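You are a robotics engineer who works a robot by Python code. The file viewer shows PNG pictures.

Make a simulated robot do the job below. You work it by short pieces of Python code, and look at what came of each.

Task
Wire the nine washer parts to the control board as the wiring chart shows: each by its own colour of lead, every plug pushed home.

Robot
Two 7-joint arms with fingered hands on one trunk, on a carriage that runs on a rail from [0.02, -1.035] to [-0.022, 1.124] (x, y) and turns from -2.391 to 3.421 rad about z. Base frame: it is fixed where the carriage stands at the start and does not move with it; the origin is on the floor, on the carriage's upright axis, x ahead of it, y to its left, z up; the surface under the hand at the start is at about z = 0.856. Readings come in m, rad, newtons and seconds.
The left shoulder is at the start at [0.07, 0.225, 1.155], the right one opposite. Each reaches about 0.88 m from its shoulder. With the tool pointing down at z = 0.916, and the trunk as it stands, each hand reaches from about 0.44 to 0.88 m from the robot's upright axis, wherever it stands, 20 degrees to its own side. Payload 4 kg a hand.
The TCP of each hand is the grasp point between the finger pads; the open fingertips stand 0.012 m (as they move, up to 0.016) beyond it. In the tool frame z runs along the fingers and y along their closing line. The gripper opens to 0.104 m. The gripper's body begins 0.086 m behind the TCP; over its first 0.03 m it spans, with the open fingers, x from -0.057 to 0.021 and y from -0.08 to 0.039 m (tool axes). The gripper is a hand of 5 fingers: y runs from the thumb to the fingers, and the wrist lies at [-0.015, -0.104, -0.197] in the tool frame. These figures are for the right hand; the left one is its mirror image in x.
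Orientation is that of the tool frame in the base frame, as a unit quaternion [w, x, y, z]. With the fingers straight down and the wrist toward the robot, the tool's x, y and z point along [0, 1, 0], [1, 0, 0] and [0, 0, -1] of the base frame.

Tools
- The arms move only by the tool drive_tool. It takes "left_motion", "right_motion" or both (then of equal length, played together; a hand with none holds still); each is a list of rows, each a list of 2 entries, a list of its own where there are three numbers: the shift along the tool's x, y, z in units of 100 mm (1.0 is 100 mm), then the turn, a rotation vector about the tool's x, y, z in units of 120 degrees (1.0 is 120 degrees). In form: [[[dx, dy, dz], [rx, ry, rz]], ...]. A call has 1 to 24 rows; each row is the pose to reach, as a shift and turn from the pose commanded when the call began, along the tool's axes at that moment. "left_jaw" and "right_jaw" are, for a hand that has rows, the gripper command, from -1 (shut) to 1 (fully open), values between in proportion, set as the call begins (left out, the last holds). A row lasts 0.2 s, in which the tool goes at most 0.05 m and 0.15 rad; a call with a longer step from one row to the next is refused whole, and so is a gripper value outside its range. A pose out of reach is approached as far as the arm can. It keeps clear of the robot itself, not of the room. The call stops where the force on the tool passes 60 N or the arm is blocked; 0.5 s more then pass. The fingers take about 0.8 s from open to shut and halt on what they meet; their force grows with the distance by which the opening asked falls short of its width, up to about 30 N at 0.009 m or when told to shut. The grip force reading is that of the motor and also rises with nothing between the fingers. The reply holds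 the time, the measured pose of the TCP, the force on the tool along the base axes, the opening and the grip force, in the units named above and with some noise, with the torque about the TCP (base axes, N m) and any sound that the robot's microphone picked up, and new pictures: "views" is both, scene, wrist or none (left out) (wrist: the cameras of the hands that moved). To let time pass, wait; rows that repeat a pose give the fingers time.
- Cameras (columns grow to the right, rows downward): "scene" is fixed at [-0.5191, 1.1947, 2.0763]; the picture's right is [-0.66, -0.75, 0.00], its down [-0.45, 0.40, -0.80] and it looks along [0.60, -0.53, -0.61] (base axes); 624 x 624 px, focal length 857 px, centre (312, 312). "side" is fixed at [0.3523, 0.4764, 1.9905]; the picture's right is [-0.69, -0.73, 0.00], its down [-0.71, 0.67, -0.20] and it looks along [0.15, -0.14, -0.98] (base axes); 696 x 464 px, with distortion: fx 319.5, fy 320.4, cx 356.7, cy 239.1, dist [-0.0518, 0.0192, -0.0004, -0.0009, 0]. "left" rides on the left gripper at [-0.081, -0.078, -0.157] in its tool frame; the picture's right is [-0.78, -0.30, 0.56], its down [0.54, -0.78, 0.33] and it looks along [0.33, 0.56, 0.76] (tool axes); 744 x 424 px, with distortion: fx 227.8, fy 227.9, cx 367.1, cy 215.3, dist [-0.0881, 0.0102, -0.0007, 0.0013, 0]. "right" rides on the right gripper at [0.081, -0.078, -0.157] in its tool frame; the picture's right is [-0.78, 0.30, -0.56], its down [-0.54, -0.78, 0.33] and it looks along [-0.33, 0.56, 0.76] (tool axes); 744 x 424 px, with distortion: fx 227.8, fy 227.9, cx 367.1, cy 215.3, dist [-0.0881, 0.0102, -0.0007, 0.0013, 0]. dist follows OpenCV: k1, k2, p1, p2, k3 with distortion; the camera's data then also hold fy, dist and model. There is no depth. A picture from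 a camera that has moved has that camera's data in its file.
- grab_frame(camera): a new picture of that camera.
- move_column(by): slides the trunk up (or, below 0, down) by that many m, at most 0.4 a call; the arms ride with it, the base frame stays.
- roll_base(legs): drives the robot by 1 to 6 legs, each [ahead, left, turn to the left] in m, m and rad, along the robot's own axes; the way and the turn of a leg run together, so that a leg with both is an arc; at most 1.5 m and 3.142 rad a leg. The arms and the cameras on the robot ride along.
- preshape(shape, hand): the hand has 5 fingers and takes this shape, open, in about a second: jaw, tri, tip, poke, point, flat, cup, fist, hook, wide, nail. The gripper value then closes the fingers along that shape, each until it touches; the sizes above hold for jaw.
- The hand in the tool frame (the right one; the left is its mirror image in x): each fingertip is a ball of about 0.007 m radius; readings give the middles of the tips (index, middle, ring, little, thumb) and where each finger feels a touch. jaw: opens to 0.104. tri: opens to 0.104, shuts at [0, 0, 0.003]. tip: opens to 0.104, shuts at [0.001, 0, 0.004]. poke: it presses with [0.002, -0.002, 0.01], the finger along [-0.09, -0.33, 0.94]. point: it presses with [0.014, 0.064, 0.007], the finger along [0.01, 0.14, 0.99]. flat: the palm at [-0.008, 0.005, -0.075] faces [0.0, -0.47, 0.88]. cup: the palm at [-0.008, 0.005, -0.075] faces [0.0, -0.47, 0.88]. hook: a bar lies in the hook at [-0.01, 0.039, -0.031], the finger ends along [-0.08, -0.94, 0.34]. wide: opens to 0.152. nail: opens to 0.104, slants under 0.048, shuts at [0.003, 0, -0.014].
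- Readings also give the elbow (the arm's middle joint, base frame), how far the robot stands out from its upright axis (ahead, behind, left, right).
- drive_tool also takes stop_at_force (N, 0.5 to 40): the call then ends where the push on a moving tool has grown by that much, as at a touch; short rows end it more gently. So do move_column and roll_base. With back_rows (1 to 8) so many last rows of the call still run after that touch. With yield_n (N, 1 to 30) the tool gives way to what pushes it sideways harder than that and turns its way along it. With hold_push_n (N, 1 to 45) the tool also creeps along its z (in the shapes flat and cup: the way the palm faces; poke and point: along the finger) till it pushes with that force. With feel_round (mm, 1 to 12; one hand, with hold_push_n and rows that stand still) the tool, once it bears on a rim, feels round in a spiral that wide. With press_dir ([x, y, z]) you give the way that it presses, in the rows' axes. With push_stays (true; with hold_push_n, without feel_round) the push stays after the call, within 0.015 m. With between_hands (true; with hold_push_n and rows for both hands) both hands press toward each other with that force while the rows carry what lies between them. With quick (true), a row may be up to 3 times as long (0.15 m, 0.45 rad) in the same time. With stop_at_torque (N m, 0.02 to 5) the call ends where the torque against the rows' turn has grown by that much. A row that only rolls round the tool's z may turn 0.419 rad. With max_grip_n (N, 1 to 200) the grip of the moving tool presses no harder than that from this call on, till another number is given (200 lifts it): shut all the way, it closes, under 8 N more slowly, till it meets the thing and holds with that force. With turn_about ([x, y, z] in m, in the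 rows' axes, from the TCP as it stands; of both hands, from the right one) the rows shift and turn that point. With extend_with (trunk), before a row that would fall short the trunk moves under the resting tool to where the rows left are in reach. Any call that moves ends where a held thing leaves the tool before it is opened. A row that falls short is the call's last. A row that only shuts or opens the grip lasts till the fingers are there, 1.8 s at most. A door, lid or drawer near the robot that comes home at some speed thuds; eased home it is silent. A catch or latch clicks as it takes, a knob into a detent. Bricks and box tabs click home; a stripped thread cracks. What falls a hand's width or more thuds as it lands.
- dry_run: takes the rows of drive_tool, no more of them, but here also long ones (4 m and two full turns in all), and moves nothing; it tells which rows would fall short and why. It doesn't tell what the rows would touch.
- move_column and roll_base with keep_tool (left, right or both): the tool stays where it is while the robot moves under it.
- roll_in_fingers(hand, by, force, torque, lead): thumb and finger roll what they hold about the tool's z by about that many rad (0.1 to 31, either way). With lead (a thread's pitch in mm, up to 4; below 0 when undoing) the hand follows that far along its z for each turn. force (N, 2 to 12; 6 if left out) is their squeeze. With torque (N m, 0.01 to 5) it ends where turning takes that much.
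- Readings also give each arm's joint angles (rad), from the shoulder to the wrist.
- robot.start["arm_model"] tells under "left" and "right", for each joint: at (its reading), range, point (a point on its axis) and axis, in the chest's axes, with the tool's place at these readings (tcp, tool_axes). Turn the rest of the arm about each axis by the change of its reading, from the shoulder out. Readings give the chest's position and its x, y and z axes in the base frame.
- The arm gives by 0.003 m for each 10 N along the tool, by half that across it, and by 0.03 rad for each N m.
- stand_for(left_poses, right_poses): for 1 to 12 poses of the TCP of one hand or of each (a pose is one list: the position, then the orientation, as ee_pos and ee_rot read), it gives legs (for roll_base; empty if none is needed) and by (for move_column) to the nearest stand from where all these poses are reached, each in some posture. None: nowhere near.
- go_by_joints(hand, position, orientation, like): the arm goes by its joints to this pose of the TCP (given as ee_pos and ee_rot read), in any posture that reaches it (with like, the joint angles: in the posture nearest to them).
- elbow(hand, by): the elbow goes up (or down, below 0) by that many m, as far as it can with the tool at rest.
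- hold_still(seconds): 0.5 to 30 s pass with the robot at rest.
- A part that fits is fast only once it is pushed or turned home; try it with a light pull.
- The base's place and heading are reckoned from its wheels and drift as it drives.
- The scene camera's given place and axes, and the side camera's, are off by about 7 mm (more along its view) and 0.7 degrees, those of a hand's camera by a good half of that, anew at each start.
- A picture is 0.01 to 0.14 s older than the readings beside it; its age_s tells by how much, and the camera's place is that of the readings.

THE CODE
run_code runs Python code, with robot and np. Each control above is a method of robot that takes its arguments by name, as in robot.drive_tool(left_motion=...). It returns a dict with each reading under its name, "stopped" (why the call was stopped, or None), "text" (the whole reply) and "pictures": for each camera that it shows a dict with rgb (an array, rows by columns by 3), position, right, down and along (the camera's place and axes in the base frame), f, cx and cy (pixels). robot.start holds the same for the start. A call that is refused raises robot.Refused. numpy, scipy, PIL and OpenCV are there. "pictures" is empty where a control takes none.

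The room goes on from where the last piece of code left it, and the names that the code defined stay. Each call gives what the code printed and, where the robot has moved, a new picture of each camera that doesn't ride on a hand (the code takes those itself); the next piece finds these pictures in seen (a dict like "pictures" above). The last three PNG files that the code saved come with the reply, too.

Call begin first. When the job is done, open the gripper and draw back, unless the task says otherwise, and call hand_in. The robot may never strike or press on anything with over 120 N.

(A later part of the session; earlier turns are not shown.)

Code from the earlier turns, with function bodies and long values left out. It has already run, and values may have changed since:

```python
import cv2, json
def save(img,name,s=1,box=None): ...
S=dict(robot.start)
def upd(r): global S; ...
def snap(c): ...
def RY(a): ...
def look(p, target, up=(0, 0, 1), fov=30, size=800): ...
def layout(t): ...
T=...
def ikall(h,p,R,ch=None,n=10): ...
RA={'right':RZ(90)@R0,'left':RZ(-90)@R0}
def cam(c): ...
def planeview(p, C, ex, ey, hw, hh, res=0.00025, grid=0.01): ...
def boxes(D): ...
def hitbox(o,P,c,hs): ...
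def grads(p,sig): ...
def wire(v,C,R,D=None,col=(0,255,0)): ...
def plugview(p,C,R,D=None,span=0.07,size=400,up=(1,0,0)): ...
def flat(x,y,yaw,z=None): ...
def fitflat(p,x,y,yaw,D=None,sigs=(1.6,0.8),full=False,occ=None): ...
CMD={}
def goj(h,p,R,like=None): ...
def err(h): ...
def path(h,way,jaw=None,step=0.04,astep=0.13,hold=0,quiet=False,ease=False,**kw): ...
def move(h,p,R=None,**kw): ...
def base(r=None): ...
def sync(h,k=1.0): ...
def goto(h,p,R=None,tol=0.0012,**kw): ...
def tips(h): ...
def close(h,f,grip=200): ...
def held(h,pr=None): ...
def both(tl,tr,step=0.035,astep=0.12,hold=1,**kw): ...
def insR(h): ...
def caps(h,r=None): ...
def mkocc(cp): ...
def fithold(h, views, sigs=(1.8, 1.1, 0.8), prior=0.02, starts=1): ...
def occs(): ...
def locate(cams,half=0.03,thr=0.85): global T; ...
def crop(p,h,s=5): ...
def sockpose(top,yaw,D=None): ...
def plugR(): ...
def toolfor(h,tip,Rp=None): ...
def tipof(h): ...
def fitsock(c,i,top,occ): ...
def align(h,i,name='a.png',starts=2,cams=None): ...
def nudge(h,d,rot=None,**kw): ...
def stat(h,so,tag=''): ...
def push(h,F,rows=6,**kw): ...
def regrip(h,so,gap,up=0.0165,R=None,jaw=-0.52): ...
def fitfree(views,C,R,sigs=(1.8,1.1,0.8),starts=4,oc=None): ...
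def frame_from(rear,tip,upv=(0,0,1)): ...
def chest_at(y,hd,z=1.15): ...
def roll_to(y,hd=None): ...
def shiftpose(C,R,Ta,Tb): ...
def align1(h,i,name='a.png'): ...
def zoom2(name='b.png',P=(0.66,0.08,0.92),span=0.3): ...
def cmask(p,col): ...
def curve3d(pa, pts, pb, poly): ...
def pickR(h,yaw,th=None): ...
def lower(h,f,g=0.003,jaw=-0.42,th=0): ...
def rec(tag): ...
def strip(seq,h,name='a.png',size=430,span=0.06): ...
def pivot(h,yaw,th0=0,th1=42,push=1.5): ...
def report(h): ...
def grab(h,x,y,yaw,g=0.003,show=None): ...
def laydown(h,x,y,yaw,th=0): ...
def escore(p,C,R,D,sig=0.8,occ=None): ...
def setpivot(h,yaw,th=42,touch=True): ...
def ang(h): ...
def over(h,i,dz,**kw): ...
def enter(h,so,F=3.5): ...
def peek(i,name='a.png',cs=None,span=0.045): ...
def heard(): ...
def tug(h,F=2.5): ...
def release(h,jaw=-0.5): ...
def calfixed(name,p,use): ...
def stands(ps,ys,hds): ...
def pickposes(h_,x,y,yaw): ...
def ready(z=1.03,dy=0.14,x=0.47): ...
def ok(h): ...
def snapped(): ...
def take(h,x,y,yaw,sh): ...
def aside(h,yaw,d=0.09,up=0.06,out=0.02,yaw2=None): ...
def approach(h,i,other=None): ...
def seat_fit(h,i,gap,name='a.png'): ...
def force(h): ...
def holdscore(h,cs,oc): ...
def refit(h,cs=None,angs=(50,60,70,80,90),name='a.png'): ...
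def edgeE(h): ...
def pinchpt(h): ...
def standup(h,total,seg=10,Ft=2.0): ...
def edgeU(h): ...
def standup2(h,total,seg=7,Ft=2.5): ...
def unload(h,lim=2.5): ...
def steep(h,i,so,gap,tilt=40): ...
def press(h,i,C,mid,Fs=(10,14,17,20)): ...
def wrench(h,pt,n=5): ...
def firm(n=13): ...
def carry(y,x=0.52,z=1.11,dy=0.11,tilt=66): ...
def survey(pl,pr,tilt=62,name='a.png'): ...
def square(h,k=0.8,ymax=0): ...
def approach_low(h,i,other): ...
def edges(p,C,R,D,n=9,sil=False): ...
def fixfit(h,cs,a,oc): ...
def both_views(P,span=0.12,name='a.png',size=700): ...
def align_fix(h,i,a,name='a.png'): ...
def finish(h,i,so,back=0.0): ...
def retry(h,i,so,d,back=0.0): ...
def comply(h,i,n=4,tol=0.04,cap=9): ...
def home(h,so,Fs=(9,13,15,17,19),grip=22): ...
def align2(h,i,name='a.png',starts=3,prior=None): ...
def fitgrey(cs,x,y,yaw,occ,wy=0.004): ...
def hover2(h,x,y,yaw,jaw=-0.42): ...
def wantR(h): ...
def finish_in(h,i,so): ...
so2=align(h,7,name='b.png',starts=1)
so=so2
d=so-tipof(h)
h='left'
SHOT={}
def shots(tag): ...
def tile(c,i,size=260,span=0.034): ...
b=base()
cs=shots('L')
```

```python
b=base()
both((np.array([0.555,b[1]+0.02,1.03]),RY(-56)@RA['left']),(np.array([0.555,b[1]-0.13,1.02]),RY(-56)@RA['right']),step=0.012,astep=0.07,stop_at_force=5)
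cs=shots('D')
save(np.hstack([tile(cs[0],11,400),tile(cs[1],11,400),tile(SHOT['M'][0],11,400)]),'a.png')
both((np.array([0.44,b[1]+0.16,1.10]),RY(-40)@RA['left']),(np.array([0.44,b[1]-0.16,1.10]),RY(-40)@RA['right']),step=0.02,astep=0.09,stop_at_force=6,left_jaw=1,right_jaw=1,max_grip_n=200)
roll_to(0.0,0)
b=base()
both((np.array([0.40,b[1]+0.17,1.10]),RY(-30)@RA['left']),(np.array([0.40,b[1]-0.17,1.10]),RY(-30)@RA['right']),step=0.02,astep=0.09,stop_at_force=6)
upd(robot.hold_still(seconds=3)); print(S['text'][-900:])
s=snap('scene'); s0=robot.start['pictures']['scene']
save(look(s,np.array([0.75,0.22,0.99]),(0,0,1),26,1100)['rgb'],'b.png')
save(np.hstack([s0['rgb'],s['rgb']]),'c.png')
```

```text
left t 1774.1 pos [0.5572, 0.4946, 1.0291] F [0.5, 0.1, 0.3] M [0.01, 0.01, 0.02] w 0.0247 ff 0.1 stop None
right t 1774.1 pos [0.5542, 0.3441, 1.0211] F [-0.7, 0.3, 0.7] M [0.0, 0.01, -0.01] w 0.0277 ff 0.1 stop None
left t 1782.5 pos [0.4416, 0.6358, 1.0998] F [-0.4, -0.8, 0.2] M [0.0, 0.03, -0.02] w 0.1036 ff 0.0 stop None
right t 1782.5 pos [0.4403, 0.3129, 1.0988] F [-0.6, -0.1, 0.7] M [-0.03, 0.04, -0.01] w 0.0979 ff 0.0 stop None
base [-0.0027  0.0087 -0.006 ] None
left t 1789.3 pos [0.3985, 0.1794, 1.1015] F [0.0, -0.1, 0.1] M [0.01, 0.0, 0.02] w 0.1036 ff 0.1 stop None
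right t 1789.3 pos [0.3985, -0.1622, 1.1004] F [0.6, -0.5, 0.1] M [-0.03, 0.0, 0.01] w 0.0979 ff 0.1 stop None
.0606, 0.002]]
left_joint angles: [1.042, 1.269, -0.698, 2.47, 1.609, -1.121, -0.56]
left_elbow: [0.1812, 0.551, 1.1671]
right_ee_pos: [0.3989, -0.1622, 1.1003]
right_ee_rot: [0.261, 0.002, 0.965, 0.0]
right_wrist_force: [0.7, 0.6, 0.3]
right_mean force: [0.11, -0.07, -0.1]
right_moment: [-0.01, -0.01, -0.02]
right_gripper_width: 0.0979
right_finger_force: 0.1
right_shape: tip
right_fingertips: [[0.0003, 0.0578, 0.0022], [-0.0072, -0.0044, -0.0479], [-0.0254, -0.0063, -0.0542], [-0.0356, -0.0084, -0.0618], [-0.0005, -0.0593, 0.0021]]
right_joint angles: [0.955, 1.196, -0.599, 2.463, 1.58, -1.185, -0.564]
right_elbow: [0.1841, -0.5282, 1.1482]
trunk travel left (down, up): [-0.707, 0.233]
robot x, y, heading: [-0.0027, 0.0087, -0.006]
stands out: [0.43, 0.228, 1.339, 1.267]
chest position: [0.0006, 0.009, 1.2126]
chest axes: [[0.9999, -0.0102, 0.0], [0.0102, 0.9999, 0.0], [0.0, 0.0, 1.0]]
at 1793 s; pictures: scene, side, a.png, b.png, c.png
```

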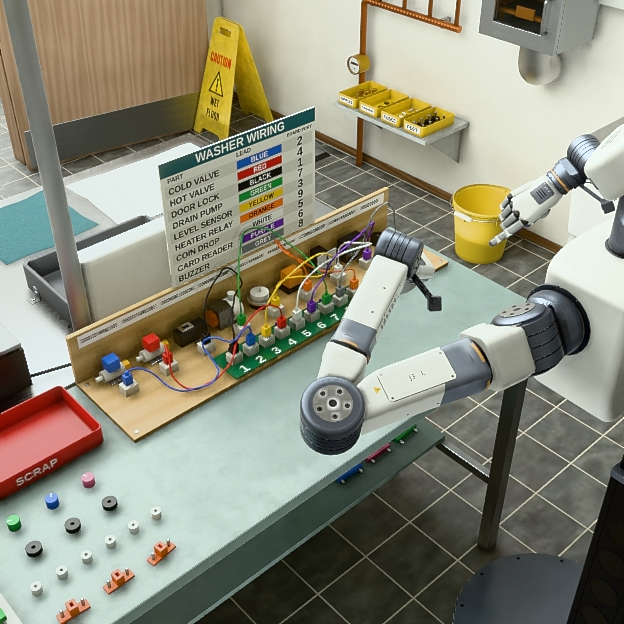

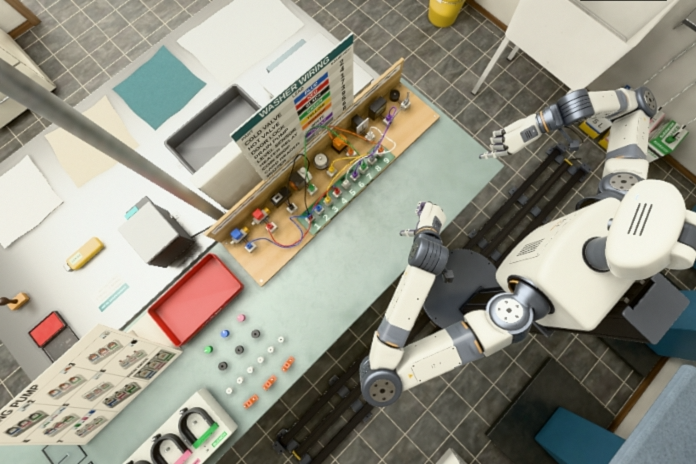

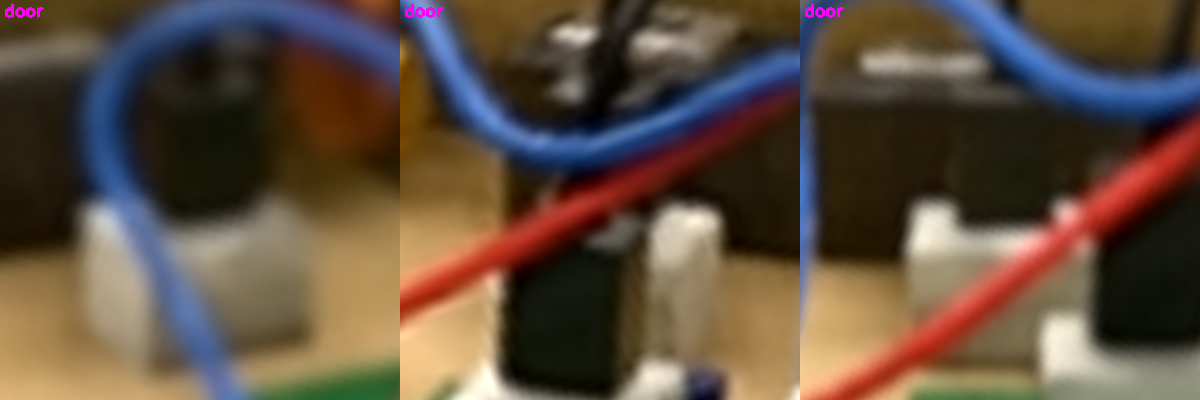

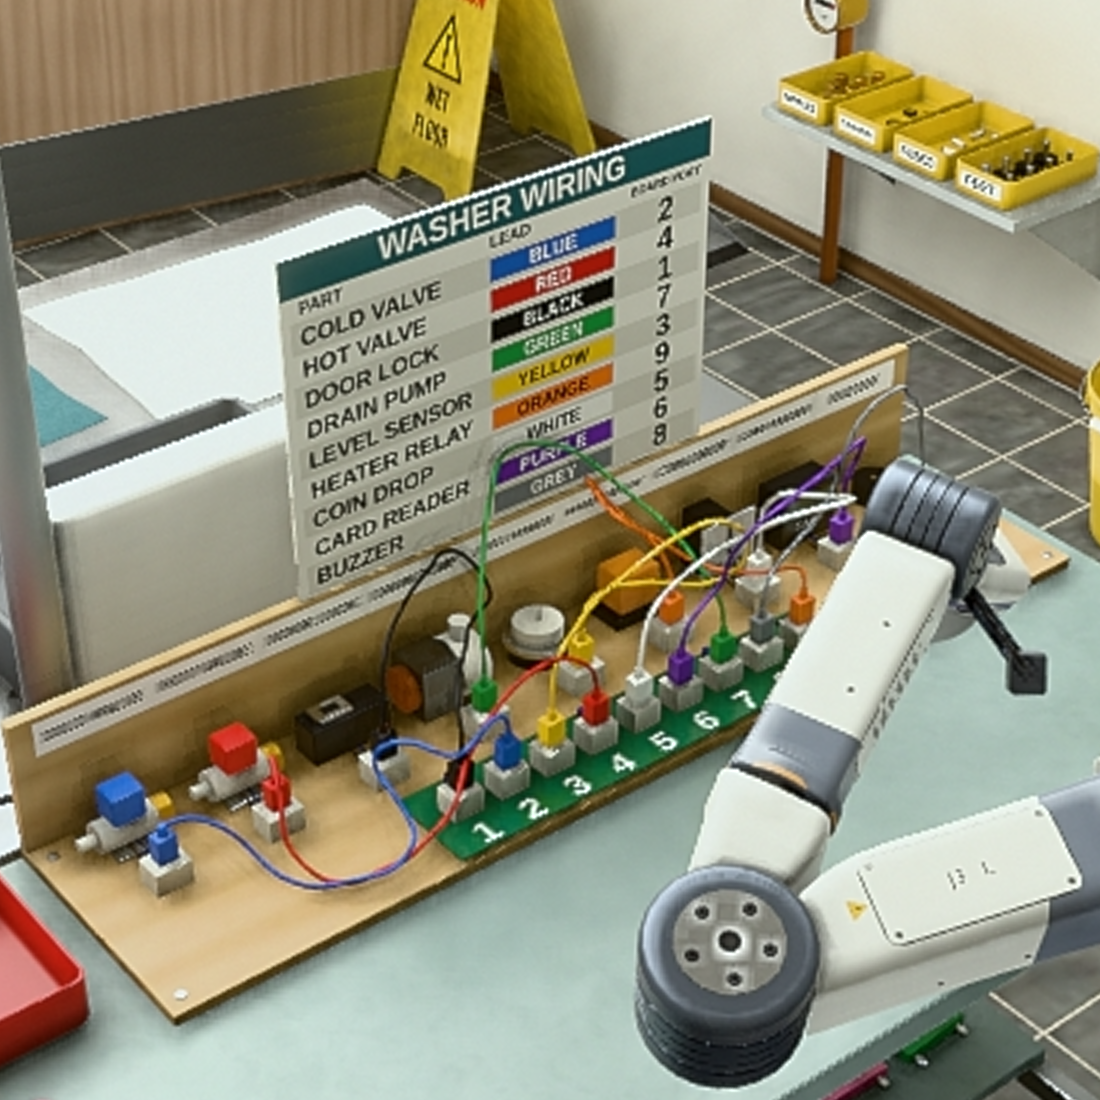

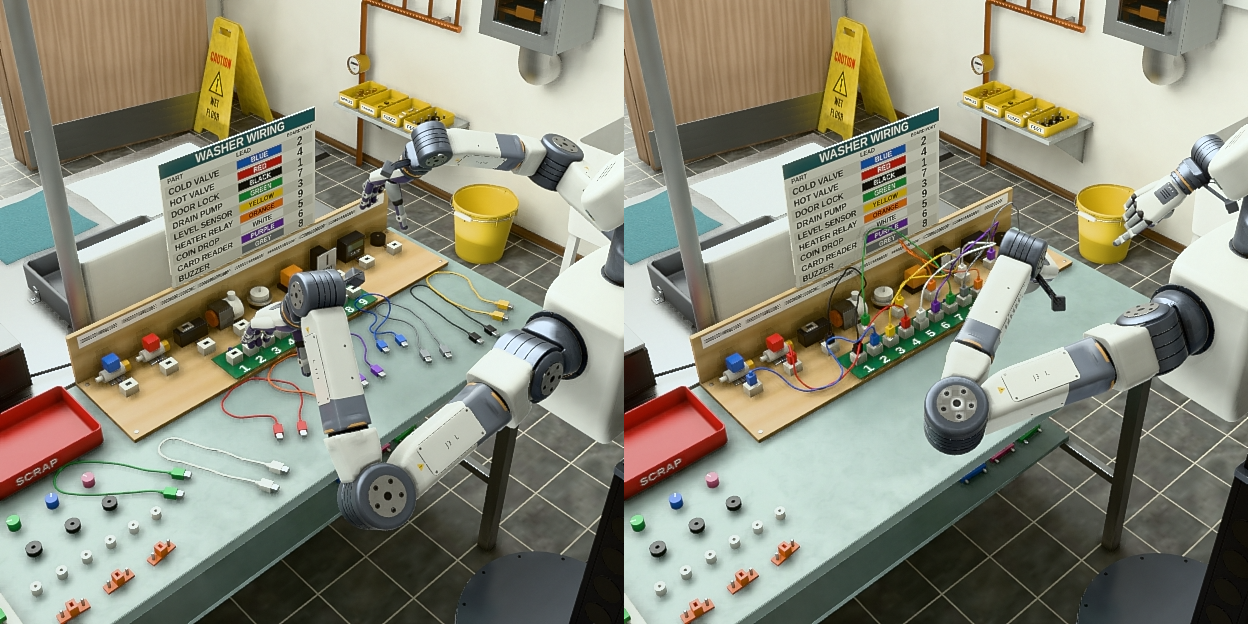

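Request:
hand_in()

```text
Handed in.
```

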